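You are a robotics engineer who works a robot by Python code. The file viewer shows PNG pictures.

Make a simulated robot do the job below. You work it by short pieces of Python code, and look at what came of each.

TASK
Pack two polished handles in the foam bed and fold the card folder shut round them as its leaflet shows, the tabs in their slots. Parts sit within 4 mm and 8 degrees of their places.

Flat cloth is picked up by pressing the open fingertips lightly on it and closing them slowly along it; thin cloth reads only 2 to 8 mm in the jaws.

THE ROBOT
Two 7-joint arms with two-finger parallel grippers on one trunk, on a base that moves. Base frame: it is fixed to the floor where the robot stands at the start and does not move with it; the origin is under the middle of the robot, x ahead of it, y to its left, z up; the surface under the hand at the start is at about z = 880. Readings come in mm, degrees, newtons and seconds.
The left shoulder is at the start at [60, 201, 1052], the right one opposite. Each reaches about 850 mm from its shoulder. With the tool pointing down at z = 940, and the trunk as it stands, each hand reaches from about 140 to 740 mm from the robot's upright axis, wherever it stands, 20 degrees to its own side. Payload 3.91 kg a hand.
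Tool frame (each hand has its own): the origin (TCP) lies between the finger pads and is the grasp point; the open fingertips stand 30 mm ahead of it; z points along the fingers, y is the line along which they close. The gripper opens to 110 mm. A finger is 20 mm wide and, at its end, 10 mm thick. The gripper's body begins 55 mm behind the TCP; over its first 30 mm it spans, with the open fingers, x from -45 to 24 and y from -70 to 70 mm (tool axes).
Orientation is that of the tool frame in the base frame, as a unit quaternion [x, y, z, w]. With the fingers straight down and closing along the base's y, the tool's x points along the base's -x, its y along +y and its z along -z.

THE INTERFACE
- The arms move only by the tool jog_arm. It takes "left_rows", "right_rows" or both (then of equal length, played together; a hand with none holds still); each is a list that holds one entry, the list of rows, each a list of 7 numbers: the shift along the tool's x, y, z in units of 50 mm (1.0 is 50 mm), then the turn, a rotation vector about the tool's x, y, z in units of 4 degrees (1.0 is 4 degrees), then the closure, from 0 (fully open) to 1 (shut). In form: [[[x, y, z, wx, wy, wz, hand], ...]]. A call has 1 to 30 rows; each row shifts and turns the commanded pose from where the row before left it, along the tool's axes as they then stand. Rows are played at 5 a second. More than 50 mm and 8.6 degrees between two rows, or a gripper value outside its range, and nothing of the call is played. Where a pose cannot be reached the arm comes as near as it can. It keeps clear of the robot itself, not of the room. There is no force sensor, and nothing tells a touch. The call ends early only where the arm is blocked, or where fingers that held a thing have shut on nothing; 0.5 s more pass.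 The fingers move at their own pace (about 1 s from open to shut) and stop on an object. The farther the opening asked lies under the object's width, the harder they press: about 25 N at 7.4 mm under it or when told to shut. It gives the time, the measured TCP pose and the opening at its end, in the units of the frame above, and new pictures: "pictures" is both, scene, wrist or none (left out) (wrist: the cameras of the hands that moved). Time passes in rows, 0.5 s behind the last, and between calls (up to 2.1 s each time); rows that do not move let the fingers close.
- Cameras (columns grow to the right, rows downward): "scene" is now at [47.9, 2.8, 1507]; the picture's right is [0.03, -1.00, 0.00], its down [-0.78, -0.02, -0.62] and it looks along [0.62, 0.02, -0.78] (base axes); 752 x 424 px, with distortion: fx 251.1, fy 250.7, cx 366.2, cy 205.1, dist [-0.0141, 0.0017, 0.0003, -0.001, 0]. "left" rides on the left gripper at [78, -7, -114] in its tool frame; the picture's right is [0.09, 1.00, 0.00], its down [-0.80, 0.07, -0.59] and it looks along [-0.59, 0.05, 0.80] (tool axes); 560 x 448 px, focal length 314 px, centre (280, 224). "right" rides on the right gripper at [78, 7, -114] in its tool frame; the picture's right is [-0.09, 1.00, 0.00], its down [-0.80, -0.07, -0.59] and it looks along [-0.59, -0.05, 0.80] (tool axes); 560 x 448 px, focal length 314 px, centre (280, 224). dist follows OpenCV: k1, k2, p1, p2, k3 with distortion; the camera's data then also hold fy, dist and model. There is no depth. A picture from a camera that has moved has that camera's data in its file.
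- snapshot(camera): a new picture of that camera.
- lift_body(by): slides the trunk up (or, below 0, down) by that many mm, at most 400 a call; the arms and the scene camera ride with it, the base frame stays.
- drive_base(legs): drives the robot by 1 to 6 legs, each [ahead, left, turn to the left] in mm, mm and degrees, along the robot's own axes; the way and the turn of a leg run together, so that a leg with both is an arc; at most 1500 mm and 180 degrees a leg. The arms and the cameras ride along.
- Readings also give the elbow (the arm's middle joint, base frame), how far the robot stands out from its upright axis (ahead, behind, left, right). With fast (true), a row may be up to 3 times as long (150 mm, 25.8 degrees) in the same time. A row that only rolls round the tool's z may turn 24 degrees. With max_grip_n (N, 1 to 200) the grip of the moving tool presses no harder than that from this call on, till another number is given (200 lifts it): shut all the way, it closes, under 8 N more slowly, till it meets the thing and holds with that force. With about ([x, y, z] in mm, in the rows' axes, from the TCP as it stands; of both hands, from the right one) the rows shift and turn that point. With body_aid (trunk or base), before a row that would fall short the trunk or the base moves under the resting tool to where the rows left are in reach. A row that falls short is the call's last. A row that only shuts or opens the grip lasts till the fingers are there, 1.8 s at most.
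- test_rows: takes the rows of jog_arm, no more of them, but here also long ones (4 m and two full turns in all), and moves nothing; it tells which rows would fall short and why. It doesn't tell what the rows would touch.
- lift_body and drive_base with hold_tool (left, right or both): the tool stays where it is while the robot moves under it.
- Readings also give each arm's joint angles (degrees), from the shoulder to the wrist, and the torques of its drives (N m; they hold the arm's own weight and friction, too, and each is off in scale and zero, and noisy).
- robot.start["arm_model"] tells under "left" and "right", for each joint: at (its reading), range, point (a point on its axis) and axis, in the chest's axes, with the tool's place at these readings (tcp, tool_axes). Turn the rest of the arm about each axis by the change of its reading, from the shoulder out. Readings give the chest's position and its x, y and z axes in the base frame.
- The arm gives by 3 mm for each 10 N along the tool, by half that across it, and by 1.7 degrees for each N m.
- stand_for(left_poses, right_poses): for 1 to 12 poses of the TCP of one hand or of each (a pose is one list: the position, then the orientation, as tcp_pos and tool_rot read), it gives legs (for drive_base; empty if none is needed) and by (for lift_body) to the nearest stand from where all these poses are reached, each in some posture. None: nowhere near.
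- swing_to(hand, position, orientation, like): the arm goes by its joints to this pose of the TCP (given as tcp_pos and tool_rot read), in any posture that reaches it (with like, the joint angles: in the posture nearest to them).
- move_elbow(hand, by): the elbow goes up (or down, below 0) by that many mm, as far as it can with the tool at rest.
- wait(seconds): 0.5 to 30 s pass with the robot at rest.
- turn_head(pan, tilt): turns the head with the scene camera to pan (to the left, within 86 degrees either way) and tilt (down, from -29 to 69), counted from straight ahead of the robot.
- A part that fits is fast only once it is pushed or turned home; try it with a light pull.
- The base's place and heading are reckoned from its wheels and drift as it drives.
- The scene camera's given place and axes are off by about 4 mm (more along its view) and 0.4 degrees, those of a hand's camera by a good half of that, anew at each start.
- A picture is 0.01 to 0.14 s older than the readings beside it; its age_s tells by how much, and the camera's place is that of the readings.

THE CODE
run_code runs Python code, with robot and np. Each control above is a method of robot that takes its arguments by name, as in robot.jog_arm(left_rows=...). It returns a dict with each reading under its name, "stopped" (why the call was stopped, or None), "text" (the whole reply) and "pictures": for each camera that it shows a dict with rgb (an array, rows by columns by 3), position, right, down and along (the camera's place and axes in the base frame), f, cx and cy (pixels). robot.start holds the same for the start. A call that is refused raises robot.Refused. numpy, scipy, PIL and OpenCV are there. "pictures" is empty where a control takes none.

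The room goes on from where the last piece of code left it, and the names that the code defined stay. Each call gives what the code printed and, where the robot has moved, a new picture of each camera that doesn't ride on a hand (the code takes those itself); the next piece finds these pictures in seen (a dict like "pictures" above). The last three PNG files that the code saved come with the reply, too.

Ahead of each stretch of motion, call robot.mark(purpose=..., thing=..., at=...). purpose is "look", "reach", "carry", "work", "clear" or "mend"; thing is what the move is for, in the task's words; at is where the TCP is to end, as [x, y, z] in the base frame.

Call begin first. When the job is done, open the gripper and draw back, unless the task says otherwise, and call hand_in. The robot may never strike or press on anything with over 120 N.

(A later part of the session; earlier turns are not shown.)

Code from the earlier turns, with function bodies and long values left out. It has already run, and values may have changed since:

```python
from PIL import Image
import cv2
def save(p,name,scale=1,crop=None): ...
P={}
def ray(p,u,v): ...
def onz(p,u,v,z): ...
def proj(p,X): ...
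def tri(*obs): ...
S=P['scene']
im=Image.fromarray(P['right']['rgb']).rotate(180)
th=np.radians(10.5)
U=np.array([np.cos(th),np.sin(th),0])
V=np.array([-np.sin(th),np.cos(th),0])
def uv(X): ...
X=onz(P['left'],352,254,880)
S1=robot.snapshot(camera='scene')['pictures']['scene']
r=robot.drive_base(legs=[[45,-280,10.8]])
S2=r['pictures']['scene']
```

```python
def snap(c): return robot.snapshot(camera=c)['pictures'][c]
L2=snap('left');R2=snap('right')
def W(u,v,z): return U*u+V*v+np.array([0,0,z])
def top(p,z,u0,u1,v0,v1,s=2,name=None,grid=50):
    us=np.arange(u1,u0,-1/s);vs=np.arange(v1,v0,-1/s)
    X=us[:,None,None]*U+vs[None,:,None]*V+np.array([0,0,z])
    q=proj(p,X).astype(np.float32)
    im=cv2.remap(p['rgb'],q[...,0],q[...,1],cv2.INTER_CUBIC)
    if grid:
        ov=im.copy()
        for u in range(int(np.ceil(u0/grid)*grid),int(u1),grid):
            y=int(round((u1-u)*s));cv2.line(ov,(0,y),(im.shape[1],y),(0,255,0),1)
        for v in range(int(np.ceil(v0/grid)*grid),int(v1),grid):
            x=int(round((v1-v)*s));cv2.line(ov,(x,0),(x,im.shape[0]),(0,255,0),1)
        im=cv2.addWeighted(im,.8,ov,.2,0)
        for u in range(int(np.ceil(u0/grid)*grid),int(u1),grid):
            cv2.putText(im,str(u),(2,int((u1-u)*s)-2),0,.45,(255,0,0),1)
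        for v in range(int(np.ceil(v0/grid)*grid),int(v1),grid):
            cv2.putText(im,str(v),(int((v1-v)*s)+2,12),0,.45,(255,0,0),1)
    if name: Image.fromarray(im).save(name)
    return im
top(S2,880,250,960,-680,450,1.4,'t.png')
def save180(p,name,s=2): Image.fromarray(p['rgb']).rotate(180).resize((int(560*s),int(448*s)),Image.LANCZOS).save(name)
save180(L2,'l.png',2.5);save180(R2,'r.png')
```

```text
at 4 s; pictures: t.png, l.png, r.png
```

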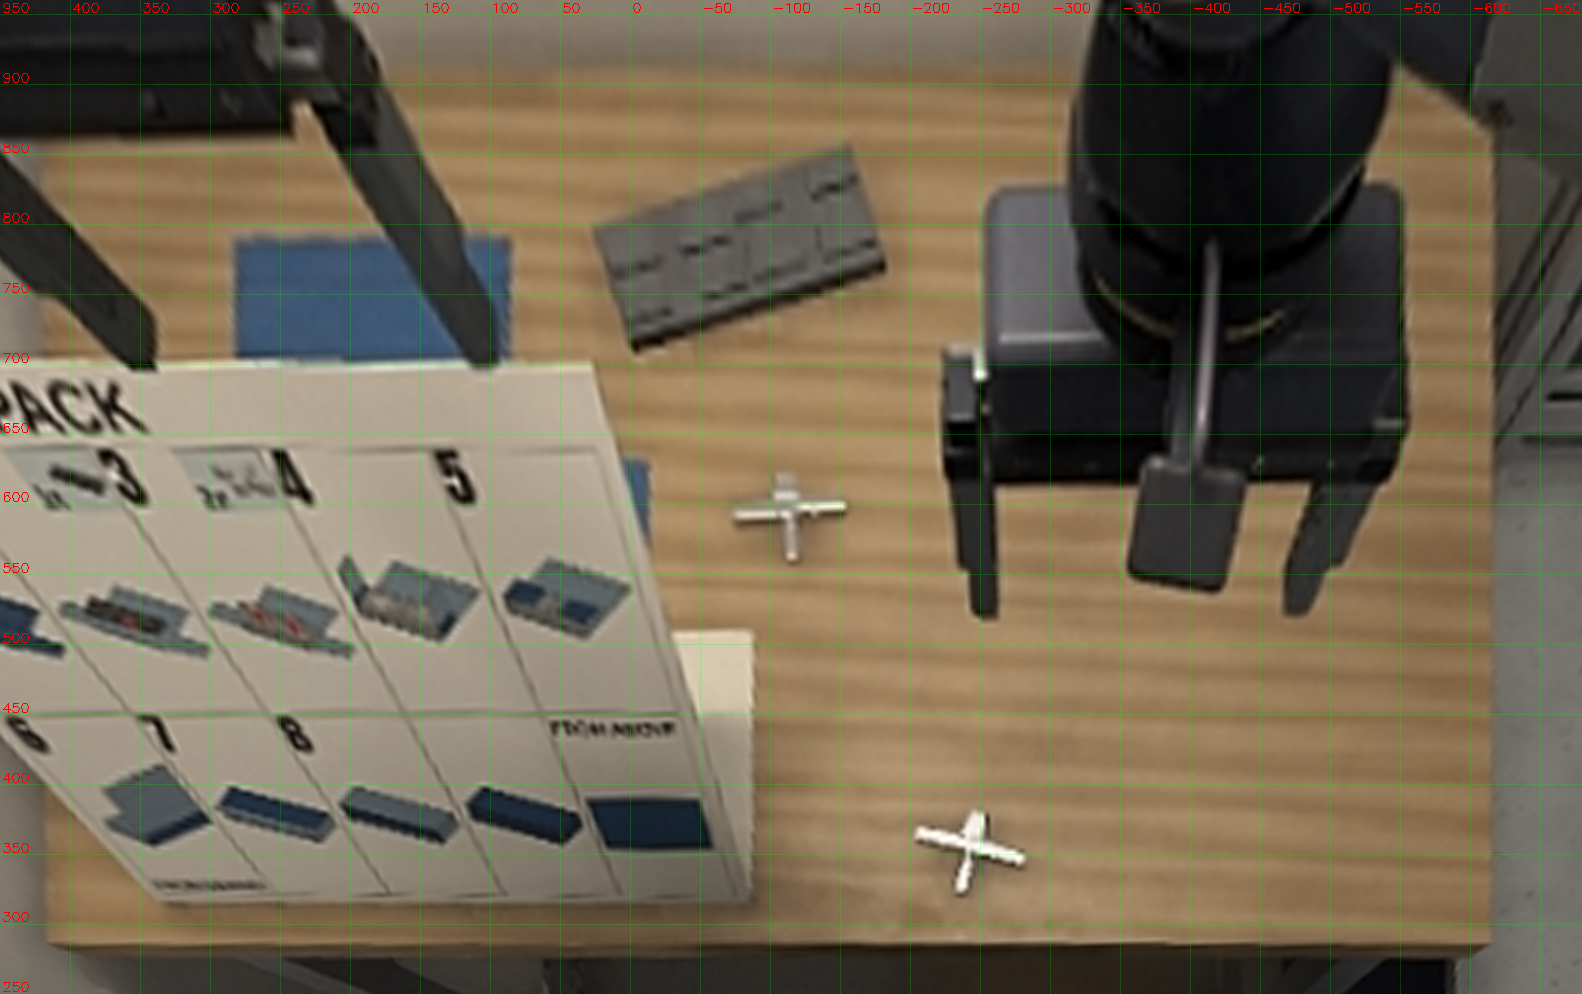

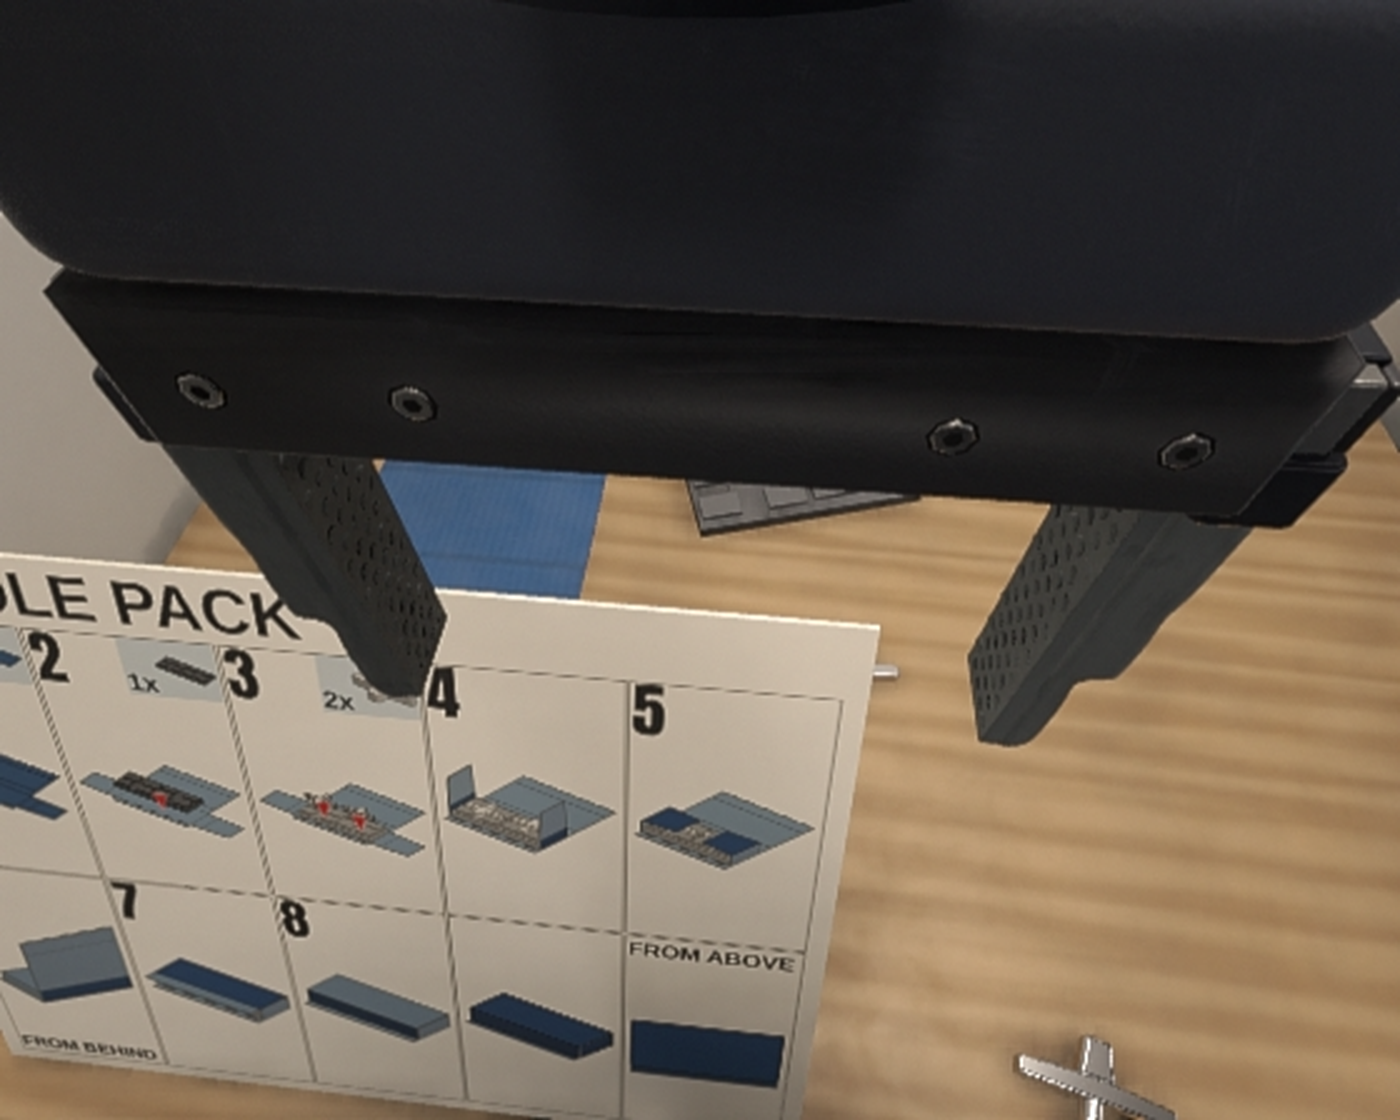

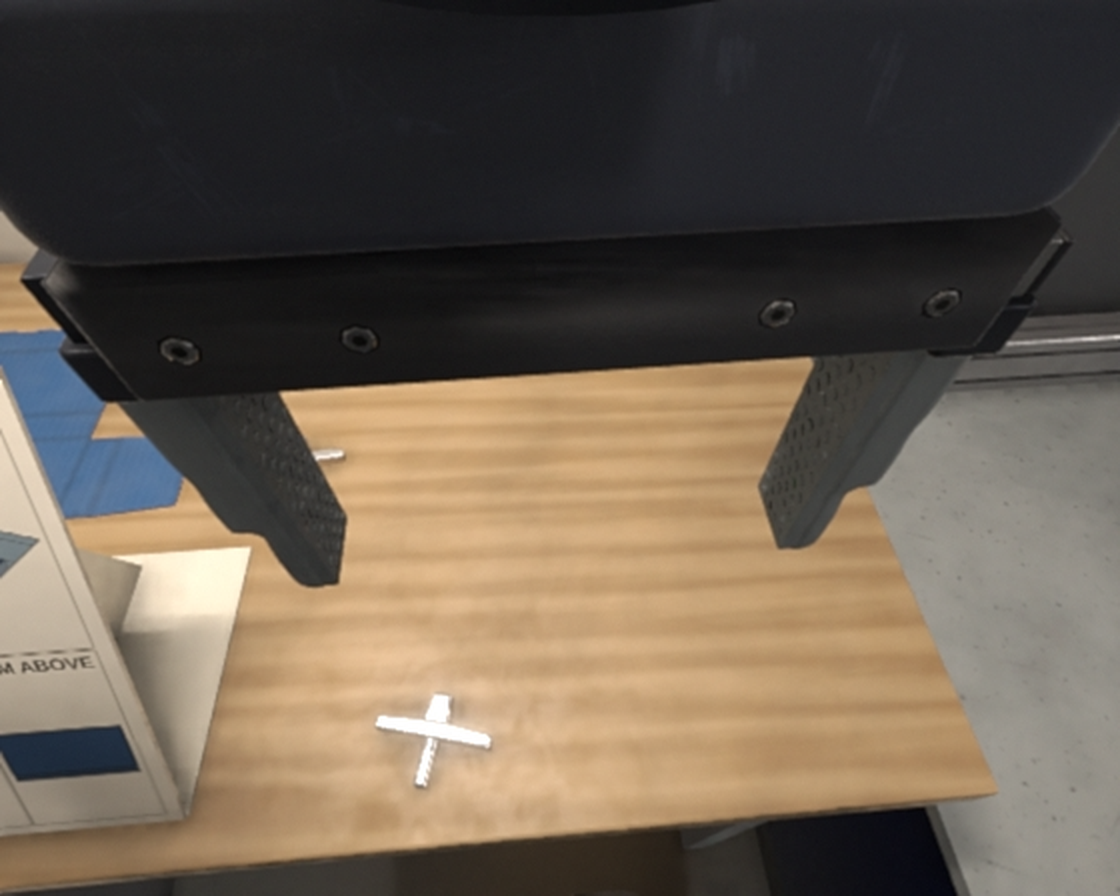

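```python
from scipy.spatial.transform import Rotation as Rot, Slerp
Z=np.array([0,0,1.])
B=np.stack([U,V,Z],1)   # table axes in base frame
last=r
def tool(yaw=0,pitch=0,roll=0):
    # down-pointing tool; yaw 0: camera on robot side (x=-U,y=V). pitch>0: fingers tip away from camera side. roll about tool x
    R0=np.stack([-U,V,-Z],1)
    return Rot.from_euler('z',yaw,degrees=True).as_matrix()@R0@Rot.from_euler('y',-pitch,degrees=True).as_matrix()@Rot.from_euler('x',roll,degrees=True).as_matrix()
def pose(h,r=None):
    r=r or last
    return np.array(r[h+'_tcp_pos'],float),Rot.from_quat(r[h+'_tool_rot']).as_matrix()
def fk(h,q,r=None,chest=None):
    r=r or last;m=robot.start['arm_model'][h]
    Rm=np.eye(3);t=np.zeros(3);pts=[]
    for i in range(7):
        p=np.array(m['point'][i]);a=np.array(m['axis'][i]);a=a/np.linalg.norm(a)
        pts.append(Rm@p+t)
        Ri=Rot.from_rotvec(a*np.radians(q[i]-m['at'][i])).as_matrix()
        t=t+Rm@(p-Ri@p);Rm=Rm@Ri
    pts.append(Rm@np.array(m['tcp'])+t)
    if chest is None: C=np.array(r['chest axes']).T;c=np.array(r['chest position'])
    else: c,C=chest
    return np.array(pts)@C.T+c, C@Rm@np.array(m['tool_axes']).T
for h in ['left','right']:
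    p,Rm=fk(h,last[h+'_joint angles']);print(p@B,last[h+'_tcp_pos'],p[-1])
def row_to(p0,R0,p1,R1,g):
    return list(R0.T@(p1-p0)/50)+list(Rot.from_matrix(R0.T@R1).as_rotvec(degrees=True)/4)+[g]
print(B.T@tool(90,30))
p0,R0=pose('right')
t=robot.test_rows(right_rows=[[row_to(p0,R0,W(590,-50,950),tool(90,40),0)]]);print(t)
p0,R0=pose('left')
t=robot.test_rows(left_rows=[[row_to(p0,R0,W(590,0,950),tool(90,40),0)]]);print(t)
def q_(Rm): return list(Rot.from_matrix(Rm).as_quat())
print(robot.stand_for(right_poses=[list(W(780,-78,912))+q_(tool(108,0))]))
```

```text
[[  78.4 -138.5  990.6]
 [  78.3  -83.4 1141.8]
 [  79.1  -48.9 1237.1]
 [  81.2   31.6 1459.6]
 [ 178.8   10.8 1464.1]
 [ 386.1  -33.3 1473.8]
 [ 386.   -33.4 1403.8]
 [ 385.8  -33.5 1268.8]] [385.3, 40.2, 1267.8] [ 385.4   37.4 1268.8]
[[  79.4 -431.   990.4]
 [  79.7 -486.2 1141.6]
 [  94.6 -511.5 1238.6]
 [ 129.5 -570.7 1465.1]
 [ 191.7 -493.4 1454.5]
 [ 323.9 -328.9 1432.2]
 [ 323.9 -329.  1362.2]
 [ 323.8 -329.  1227.2]] [378.8, -262.7, 1226.7] [ 378.3 -264.5 1227.2]
[[-0.  -1.   0. ]
 [-0.9  0.   0.5]
 [-0.5  0.  -0.9]]
{'stopped': None, 'text': 'every row is in reach', 'every row is in reach': '', 'pictures': {}}
{'stopped': None, 'text': 'every row is in reach', 'every row is in reach': '', 'pictures': {}}
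{'stopped': None, 'text': 'legs: [[225.0, 300.0, 0.0]]\nby: -200.0', 'legs': [[225.0, 300.0, 0.0]], 'by': -200.0, 'pictures': {}}
at 4 s; pictures: scene
```

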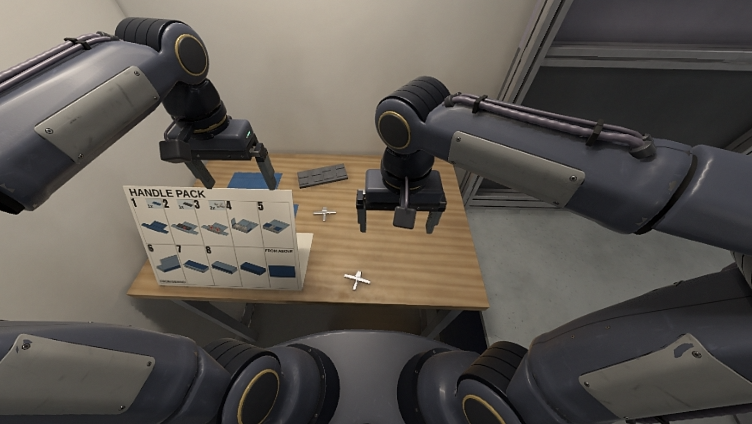

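```python
a=Image.fromarray(P['left']['rgb']).rotate(180)
a1=a.crop((195,295,410,365)).resize((1935,630),Image.BICUBIC)
a2=a.crop((405,275,560,340)).resize((1860,780),Image.BICUBIC)
o=Image.new('RGB',(1935,1410));o.paste(a1,(0,0));o.paste(a2,(0,630));o.save('l.png')
b=Image.fromarray(P['right']['rgb']).rotate(180).crop((5,180,105,245)).resize((1200,780),Image.BICUBIC)
c=Image.fromarray(L2['rgb']).rotate(180).crop((170,300,270,350)).resize((1200,600),Image.BICUBIC)
o=Image.new('RGB',(1200,1380));o.paste(b,(0,0));o.paste(c,(0,780));o.save('r.png')
t=np.vstack([top(p,895,680,870,-200,50,3,grid=0) for p in (S1,S2)]);Image.fromarray(np.clip(t*1.6,0,255).astype('uint8')).save('t.png')
```

```text
at 4 s; pictures: l.png, r.png, t.png
```

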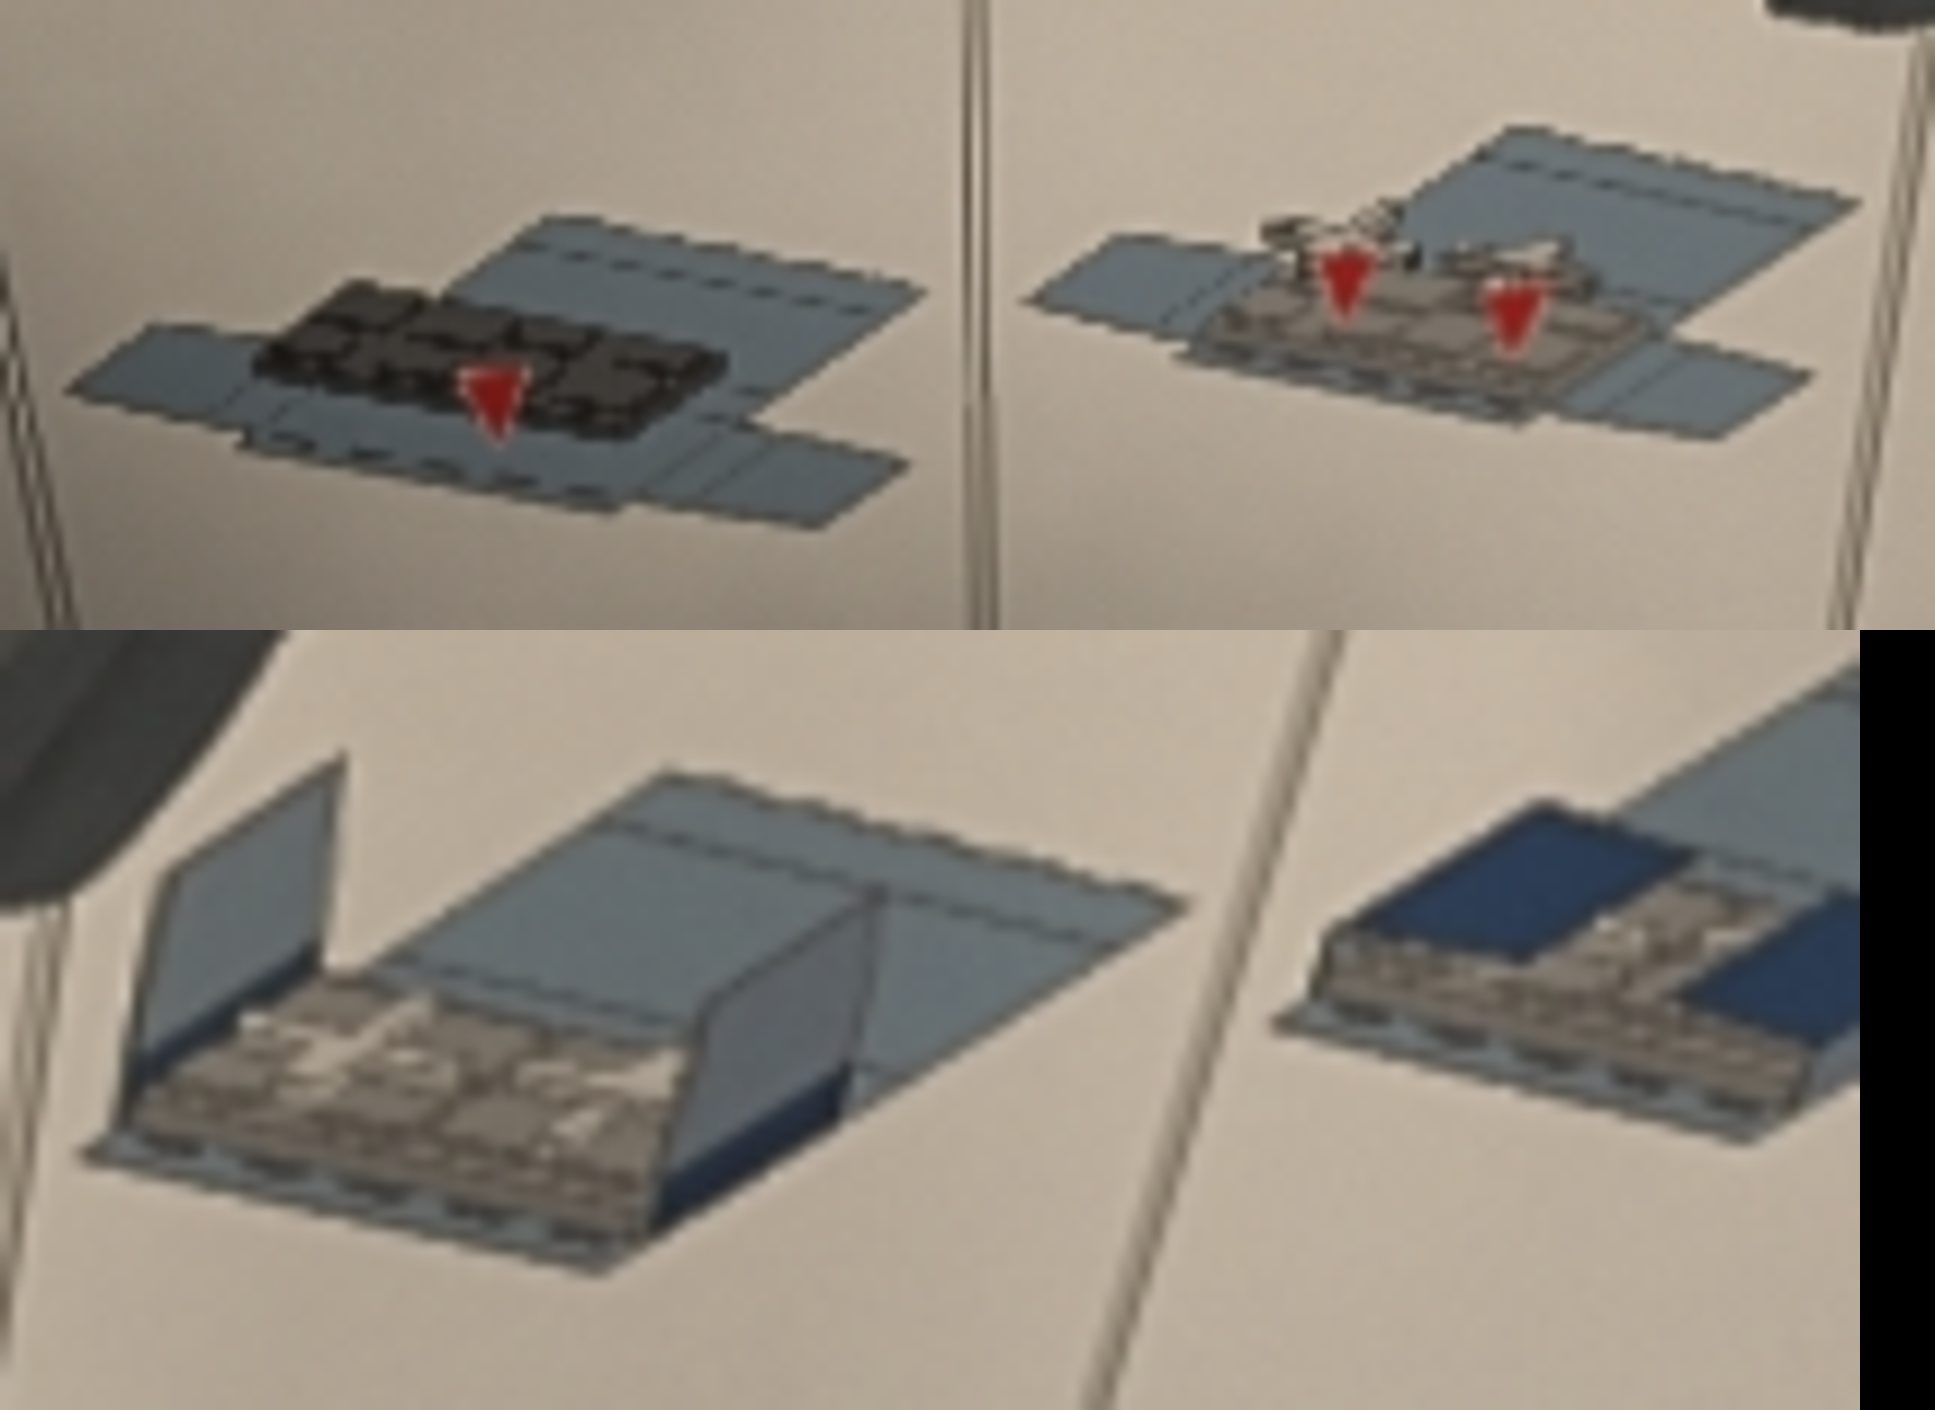

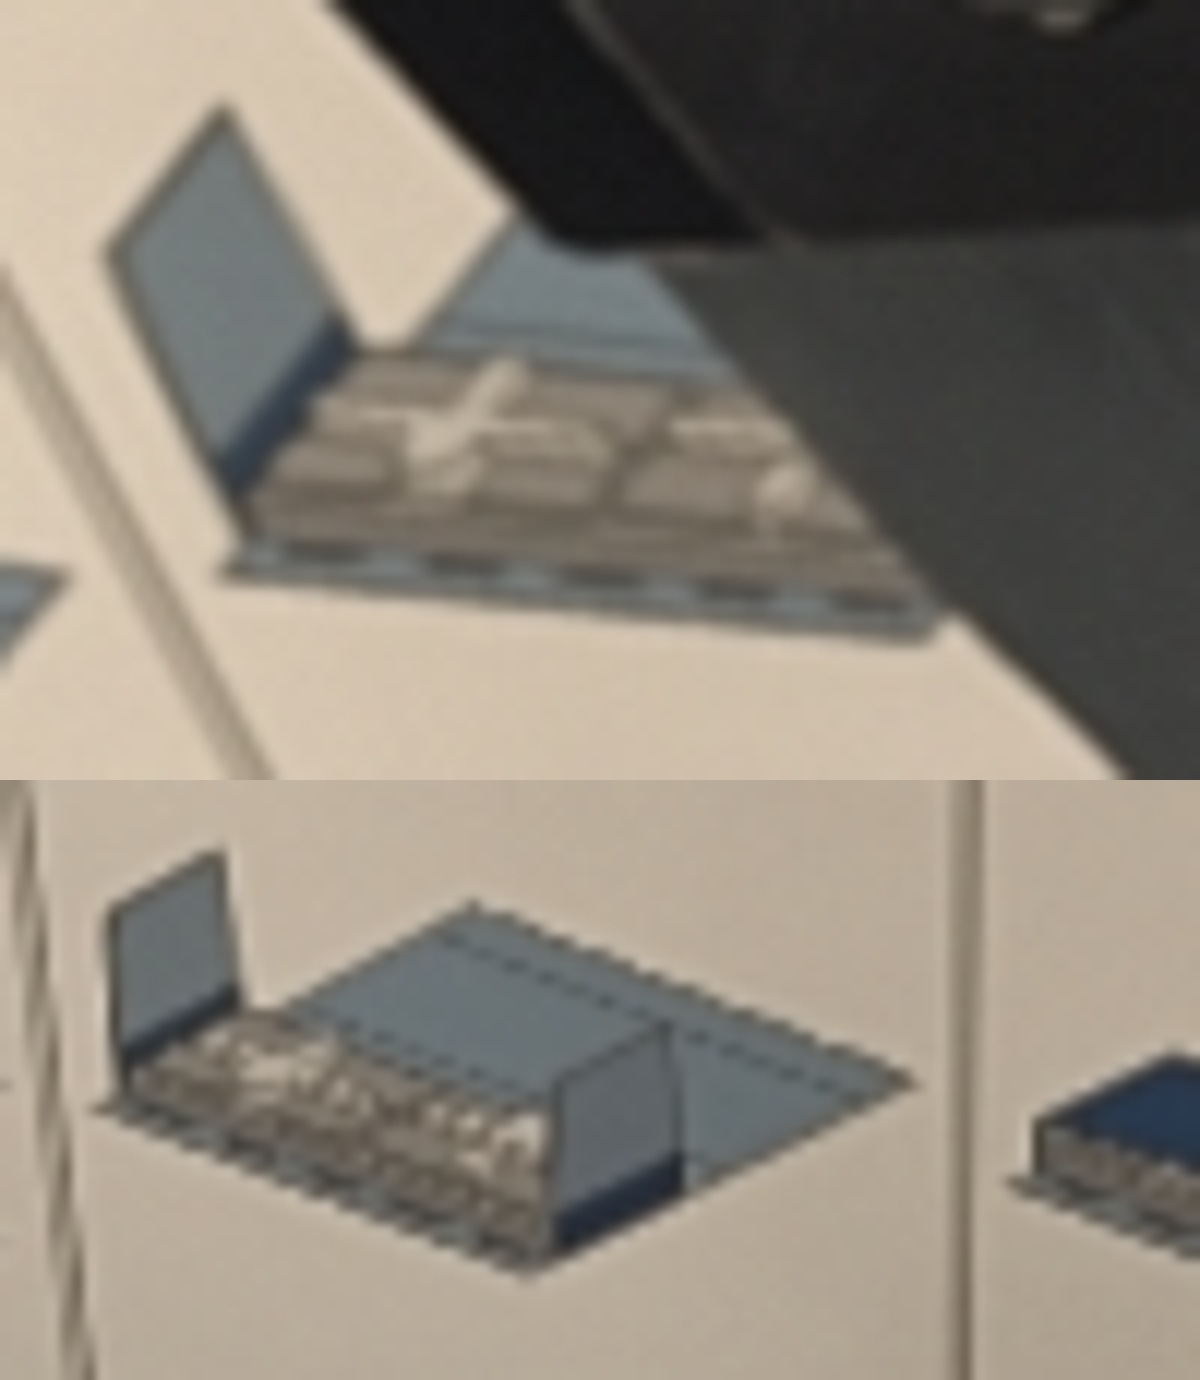

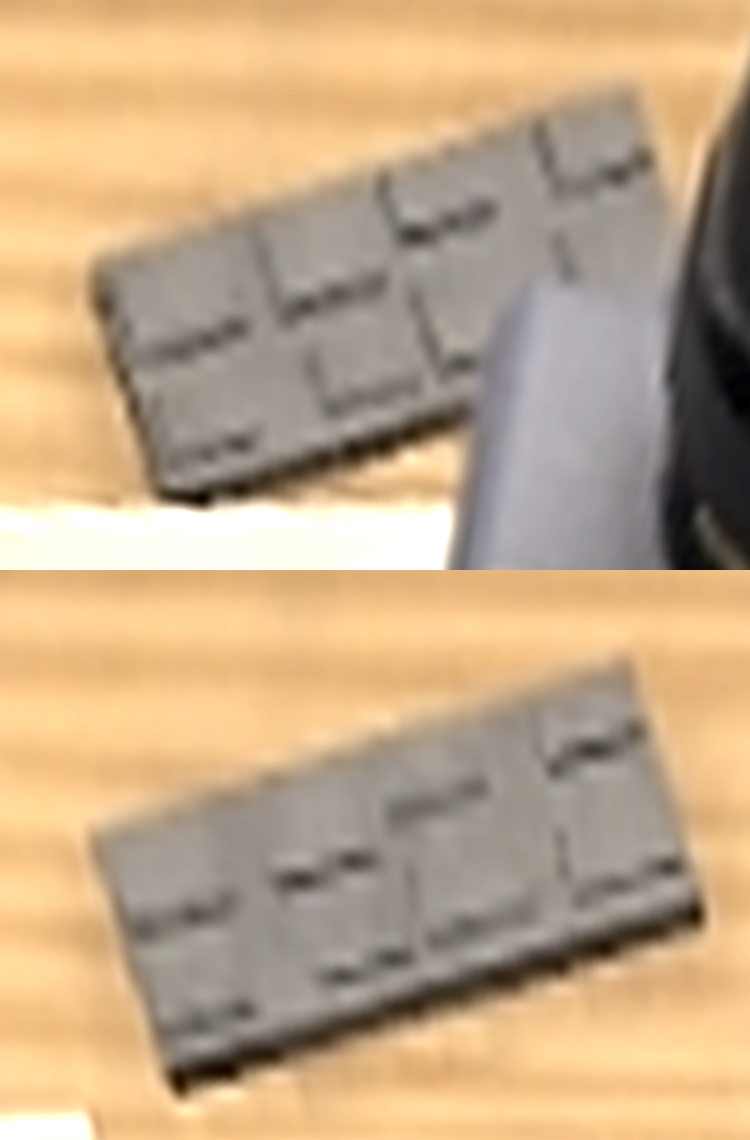

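```python
def drive_to(u,v,hd):
    global last
    c=np.array(last['chest position']);h0=last['robot x, y, heading'][2]
    d=W(u,v,0)[:2]-c[:2];dt=hd+10.5-h0
    a=np.radians(h0+dt/2);k=np.sinc(np.radians(dt)/2/np.pi)
    leg=[(d[0]*np.cos(a)+d[1]*np.sin(a))/k,(-d[0]*np.sin(a)+d[1]*np.cos(a))/k,dt]
    last=robot.drive_base(legs=[[float(x) for x in leg]]);print(leg,last['stopped'],last['time'],uv(np.array(last['chest position'])),last['robot x, y, heading'])
    return last
def mark(p,t,X): robot.mark(purpose=p,thing=t,at=[float(x) for x in X])
mark('reach','foam bed',W(780,-78,913))
r=drive_to(45,-80,20)
S3=r['pictures']['scene']
top(S3,880,200,960,-680,450,1.4,'t.png')
L3=snap('left');R3=snap('right');save180(R3,'r.png');save180(L3,'l.png')
```

```text
[np.float64(60.56204321599822), np.float64(198.12675569170892), 19.9] None 6.0 [  42.6  -73.3 1141.9] [55.9, -69.2, 30.5]
at 6 s; pictures: scene, t.png, r.png, l.png
```

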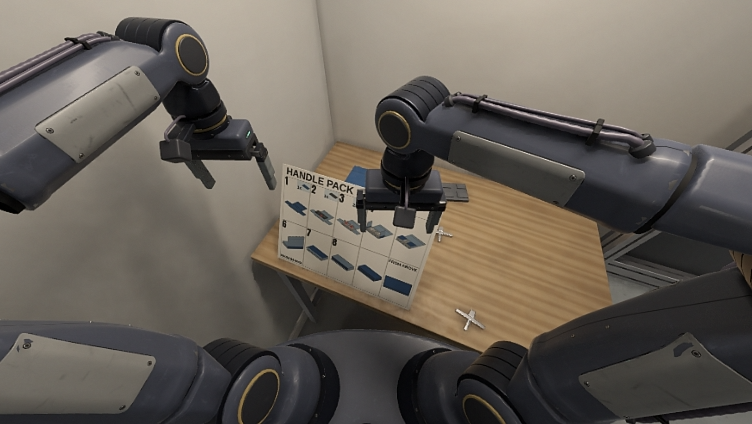

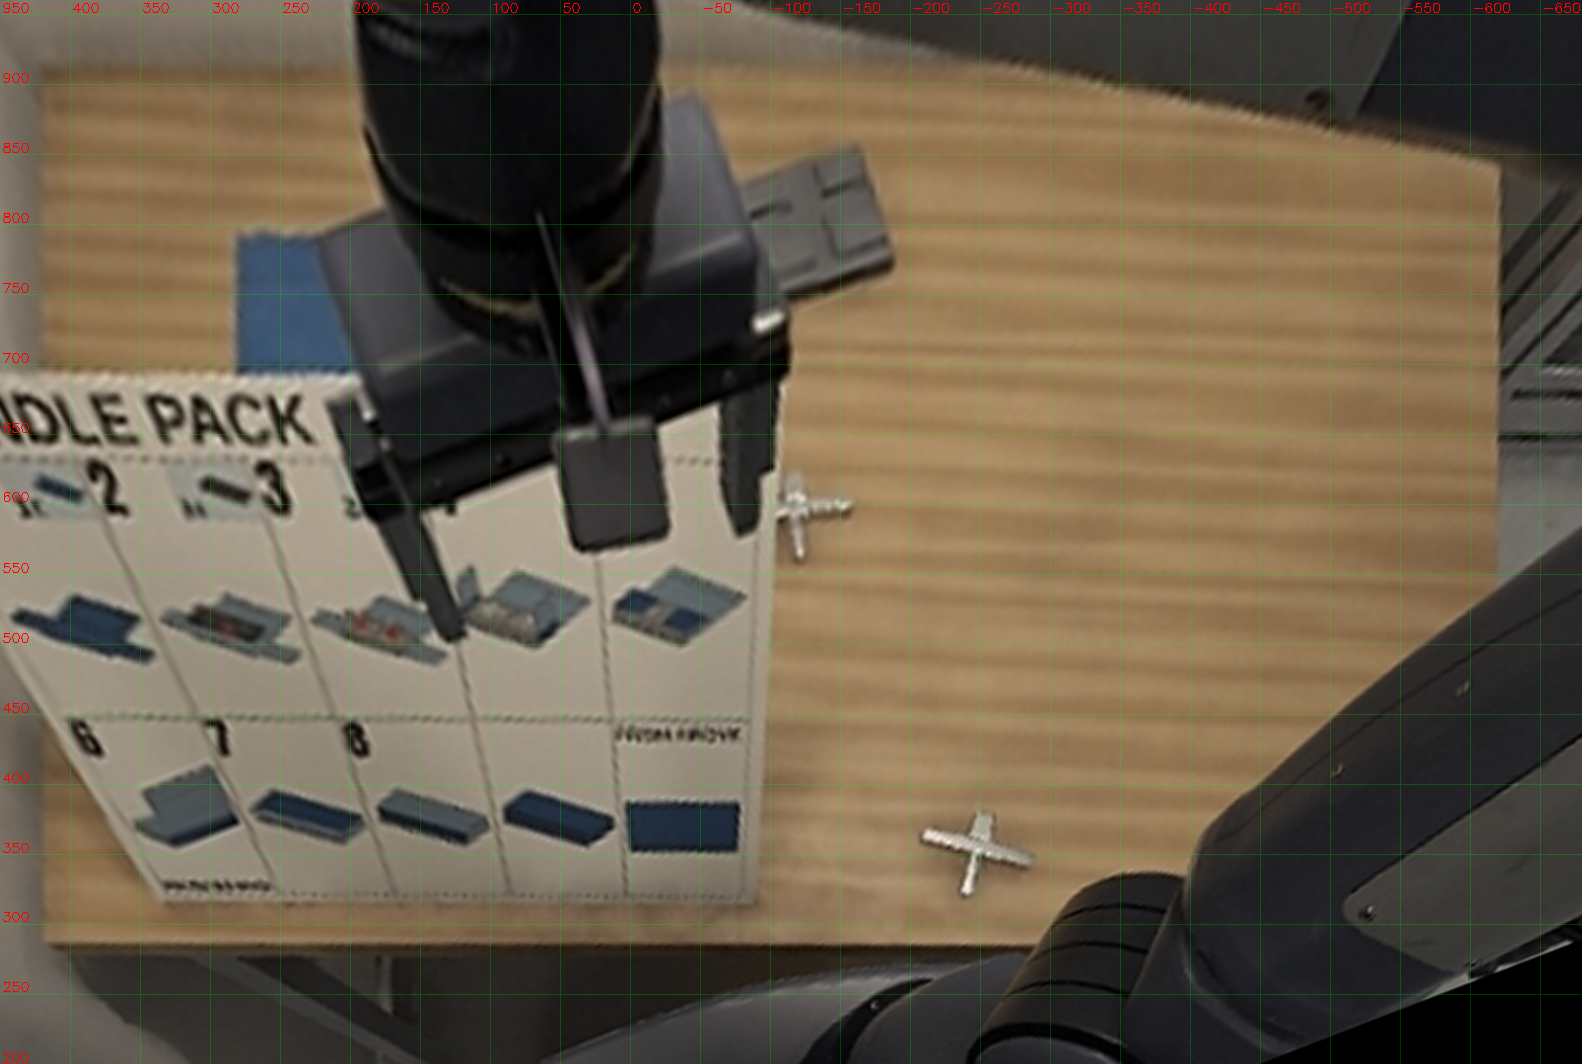

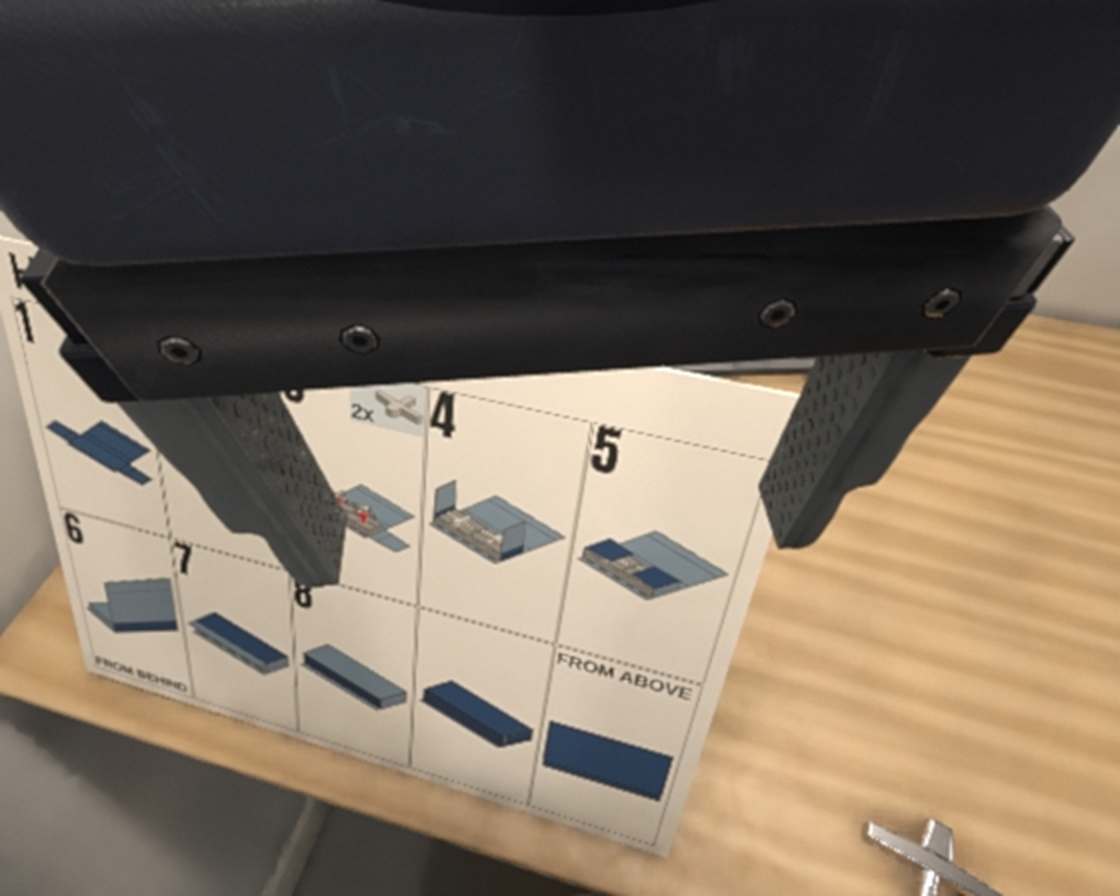

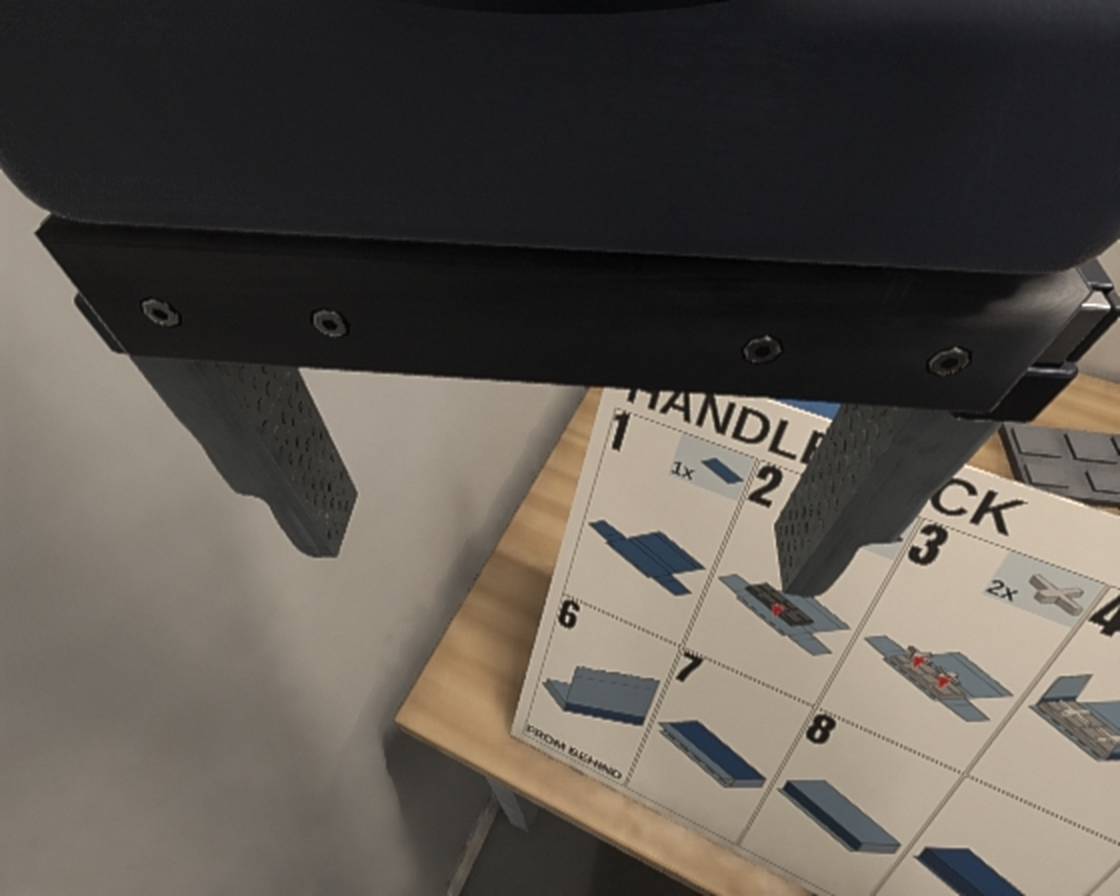

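```python
cmd={h:[*pose(h),110.] for h in ['left','right']}
CORNER=W(447,-90,1161)
def segd(a,b,x):
    t=np.clip((x-a)@(b-a)/((b-a)@(b-a)),0,1);return np.linalg.norm(a+t*(b-a)-x)
LEAF=[W(447,v,1161) for v in range(-90,335,15)]+[W(447-132*t,-90,1161-281*t) for t in np.linspace(0,1,15)]
def clear_(pts): return [round(min(segd(pts[i],pts[j],x) for x in LEAF)) for i,j in((1,3),(3,5),(5,7))]
def interp(h,wps,step=45,ang=8):
    p,R,g=cmd[h];out=[]
    for w in wps:
        p1=p if w[0] is None else np.array(w[0],float);R1=R if w[1] is None else w[1];g1=g if w[2] is None else w[2]
        st=w[3] if len(w)>3 else step
        rv=Rot.from_matrix(R.T@R1).as_rotvec()
        n=int(-st) if st<0 else max(1,int(np.ceil(max(np.linalg.norm(p1-p)/st,np.degrees(np.linalg.norm(rv))/ang))))
        for i in range(1,n+1): out.append((p+(p1-p)*i/n,R@Rot.from_rotvec(rv*i/n).as_matrix(),g+(g1-g)*i/n))
        p,R,g=p1,R1,g1
    return out
def rows_of(h,seq):
    p,R,g=cmd[h];rows=[]
    for p1,R1,g1 in seq:
        rows.append([float(x) for x in row_to(p,R,p1,R1,float(np.clip(1-g1/110,0,1)))]);p,R=p1,R1
    return rows
def report(hs=('left','right')):
    for h in hs:
        p,R=pose(h);pts,_=fk(h,last[h+'_joint angles'])
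        print(h,'uvz',uv(p),'err',uv(p-cmd[h][0]),'rot',B.T@Rot.from_matrix(R@cmd[h][1].T).as_rotvec(degrees=True),'w',last[h+'_width'],'clr',clear_(pts),'elb',uv(pts[3]))
        print('   q',last[h+'_joint angles'],'tq',last[h+'_joint torques'])
PICS=[]
def play(seqs,test=False,**kw):
    global last
    n=max(len(s) for s in seqs.values())
    seqs={h:s+[s[-1]]*(n-len(s)) for h,s in seqs.items()}
    if test:
        k=int(np.ceil(n/29))
        print(n,robot.test_rows(**{h+'_rows':[rows_of(h,s[k-1::k]+[s[-1]])] for h,s in seqs.items()})['text']);return
    for i in range(0,n,30):
        part={h:s[i:i+30] for h,s in seqs.items()}
        last=robot.jog_arm(pictures='both',**{h+'_rows':[rows_of(h,s)] for h,s in part.items()},**kw)
        for h,s in part.items(): cmd[h]=list(s[-1])
        if last['stopped']:
            print('STOPPED',last['stopped'],last['text']);report(seqs.keys())
            for h in part: cmd[h][:2]=pose(h)
            break
    print('t',last['time'],'chest',uv(np.array(last['chest position'])),'pic',len(PICS));report(seqs.keys())
    PICS.append(last['pictures']);return last['pictures']
def go(h,wps,step=45,ang=8,**kw): return play({h:interp(h,wps,step,ang)},**kw)
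wp=[(W(540,-140,1215),tool(70,5),110),(W(670,-120,1060),tool(100,0),110)]
go('right',wp+[(W(778,-80,912),tool(108),110)],test=True)
pc=go('right',wp)
R4=pc['right'];save180(R4,'r.png',2.5)
```

```text
17 every row is in reach
t 9.4 chest [  44.   -74.8 1140.5] pic 0
right uvz [ 671.9 -124.2 1056.3] err [ 1.9 -4.2 -3.7] rot [-0.1 -0.1  0. ] w 110.1 clr [242, 209, 227] elb [ 413.4 -262.8 1372.9]
   q [4.0, 41.5, 4.0, 70.8, -24.5, 69.1, -71.8] tq [-5.55, -16.98, 2.1, -4.95, -0.02, 0.01, 0.1]
at 9 s; pictures: scene, r.png
```

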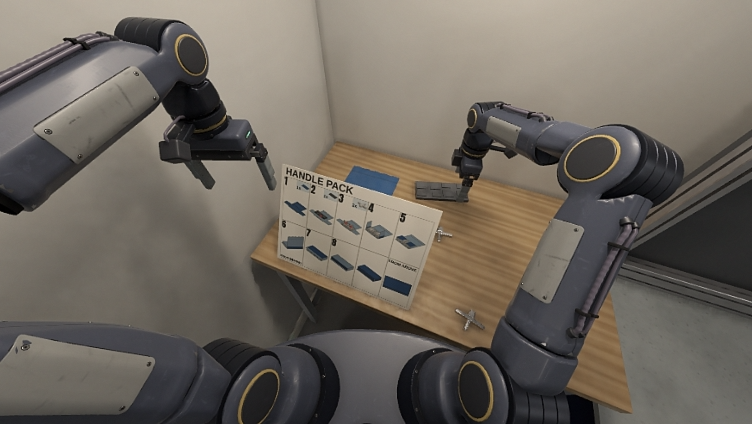

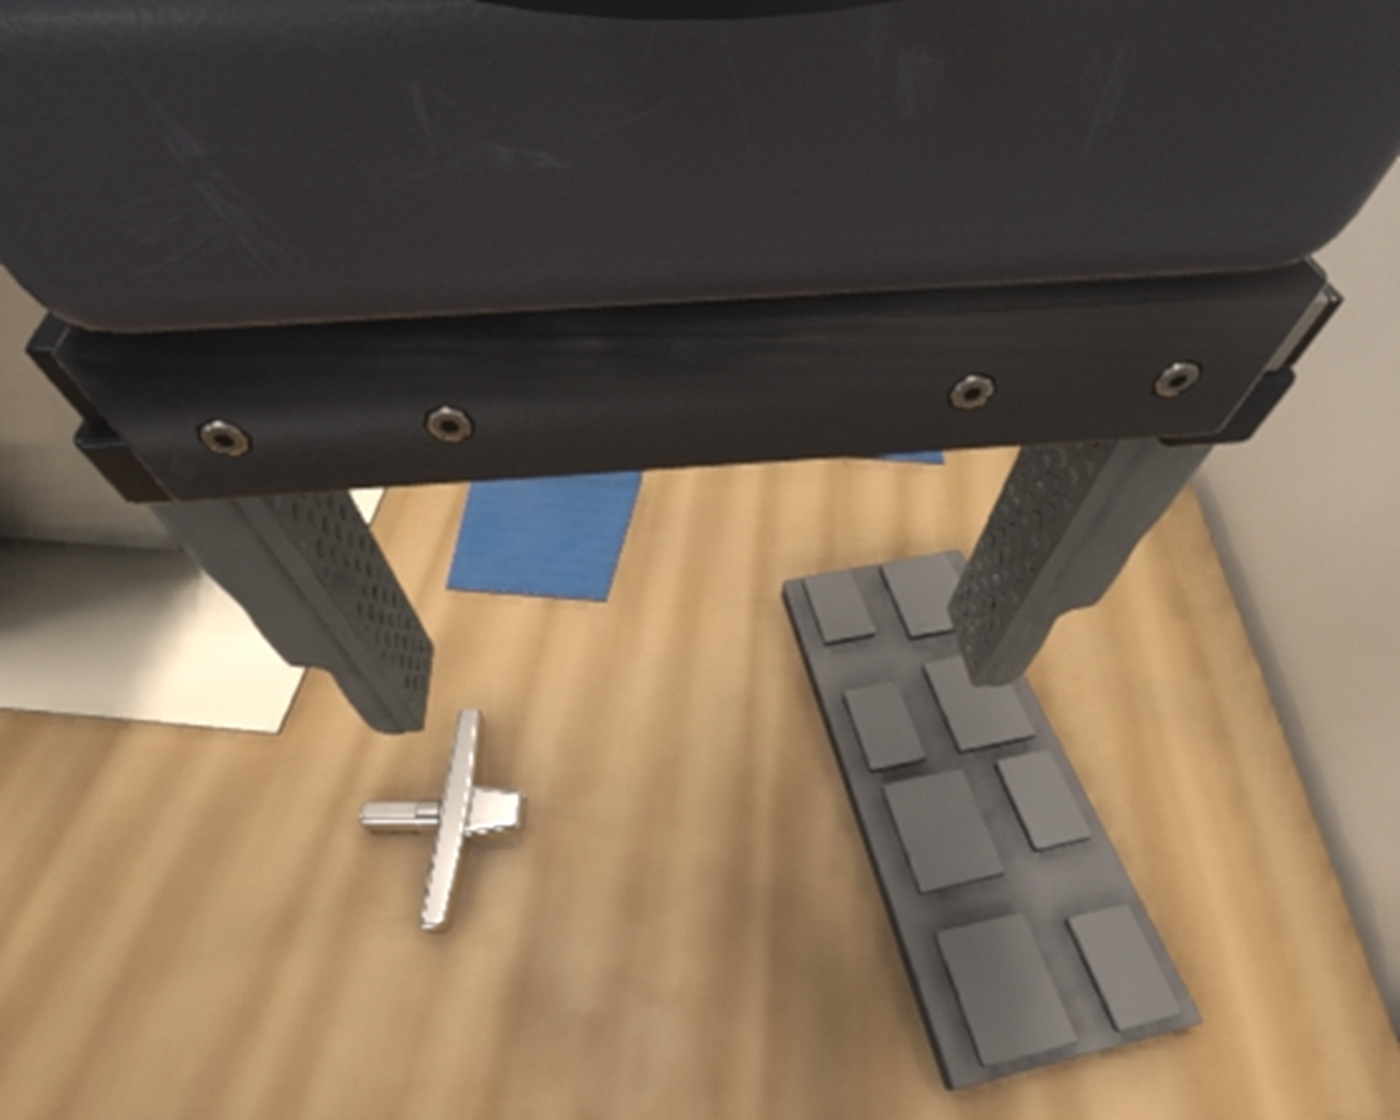

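```python
p,R=pose('right')
print(R.T@(R4['position']-p), np.round(R.T@np.stack([R4['right'],R4['down'],R4['along']],1),4).tolist())
for k in range(2):
    s=robot.snapshot(camera='right');print(s['pictures']['right']['position'],s['text'][:300])
print(R4['position'])
top(R4,888,680,880,-210,40,5,'t.png',grid=20)
top(R4,880,480,680,-190,110,4.5,'t2.png',grid=20)
def crop180(p,box,s,name): Image.fromarray(p['rgb']).rotate(180).crop(box).resize((int((box[2]-box[0])*s),int((box[3]-box[1])*s)),Image.BICUBIC).save(name)
crop180(R4,(100,180,280,390),6,'r.png')
```

```text
[  78.9    6.8 -114.9] [[-0.0889, -0.8006, -0.5926], [0.996, -0.0712, -0.0532], [0.0004, -0.5949, 0.8038]]
[ 704.4  -75.9 1171.3] taken
[ 704.4  -75.9 1171.3] taken
[ 704.4  -75.9 1171.3]
at 9 s; pictures: t.png, t2.png, r.png
```

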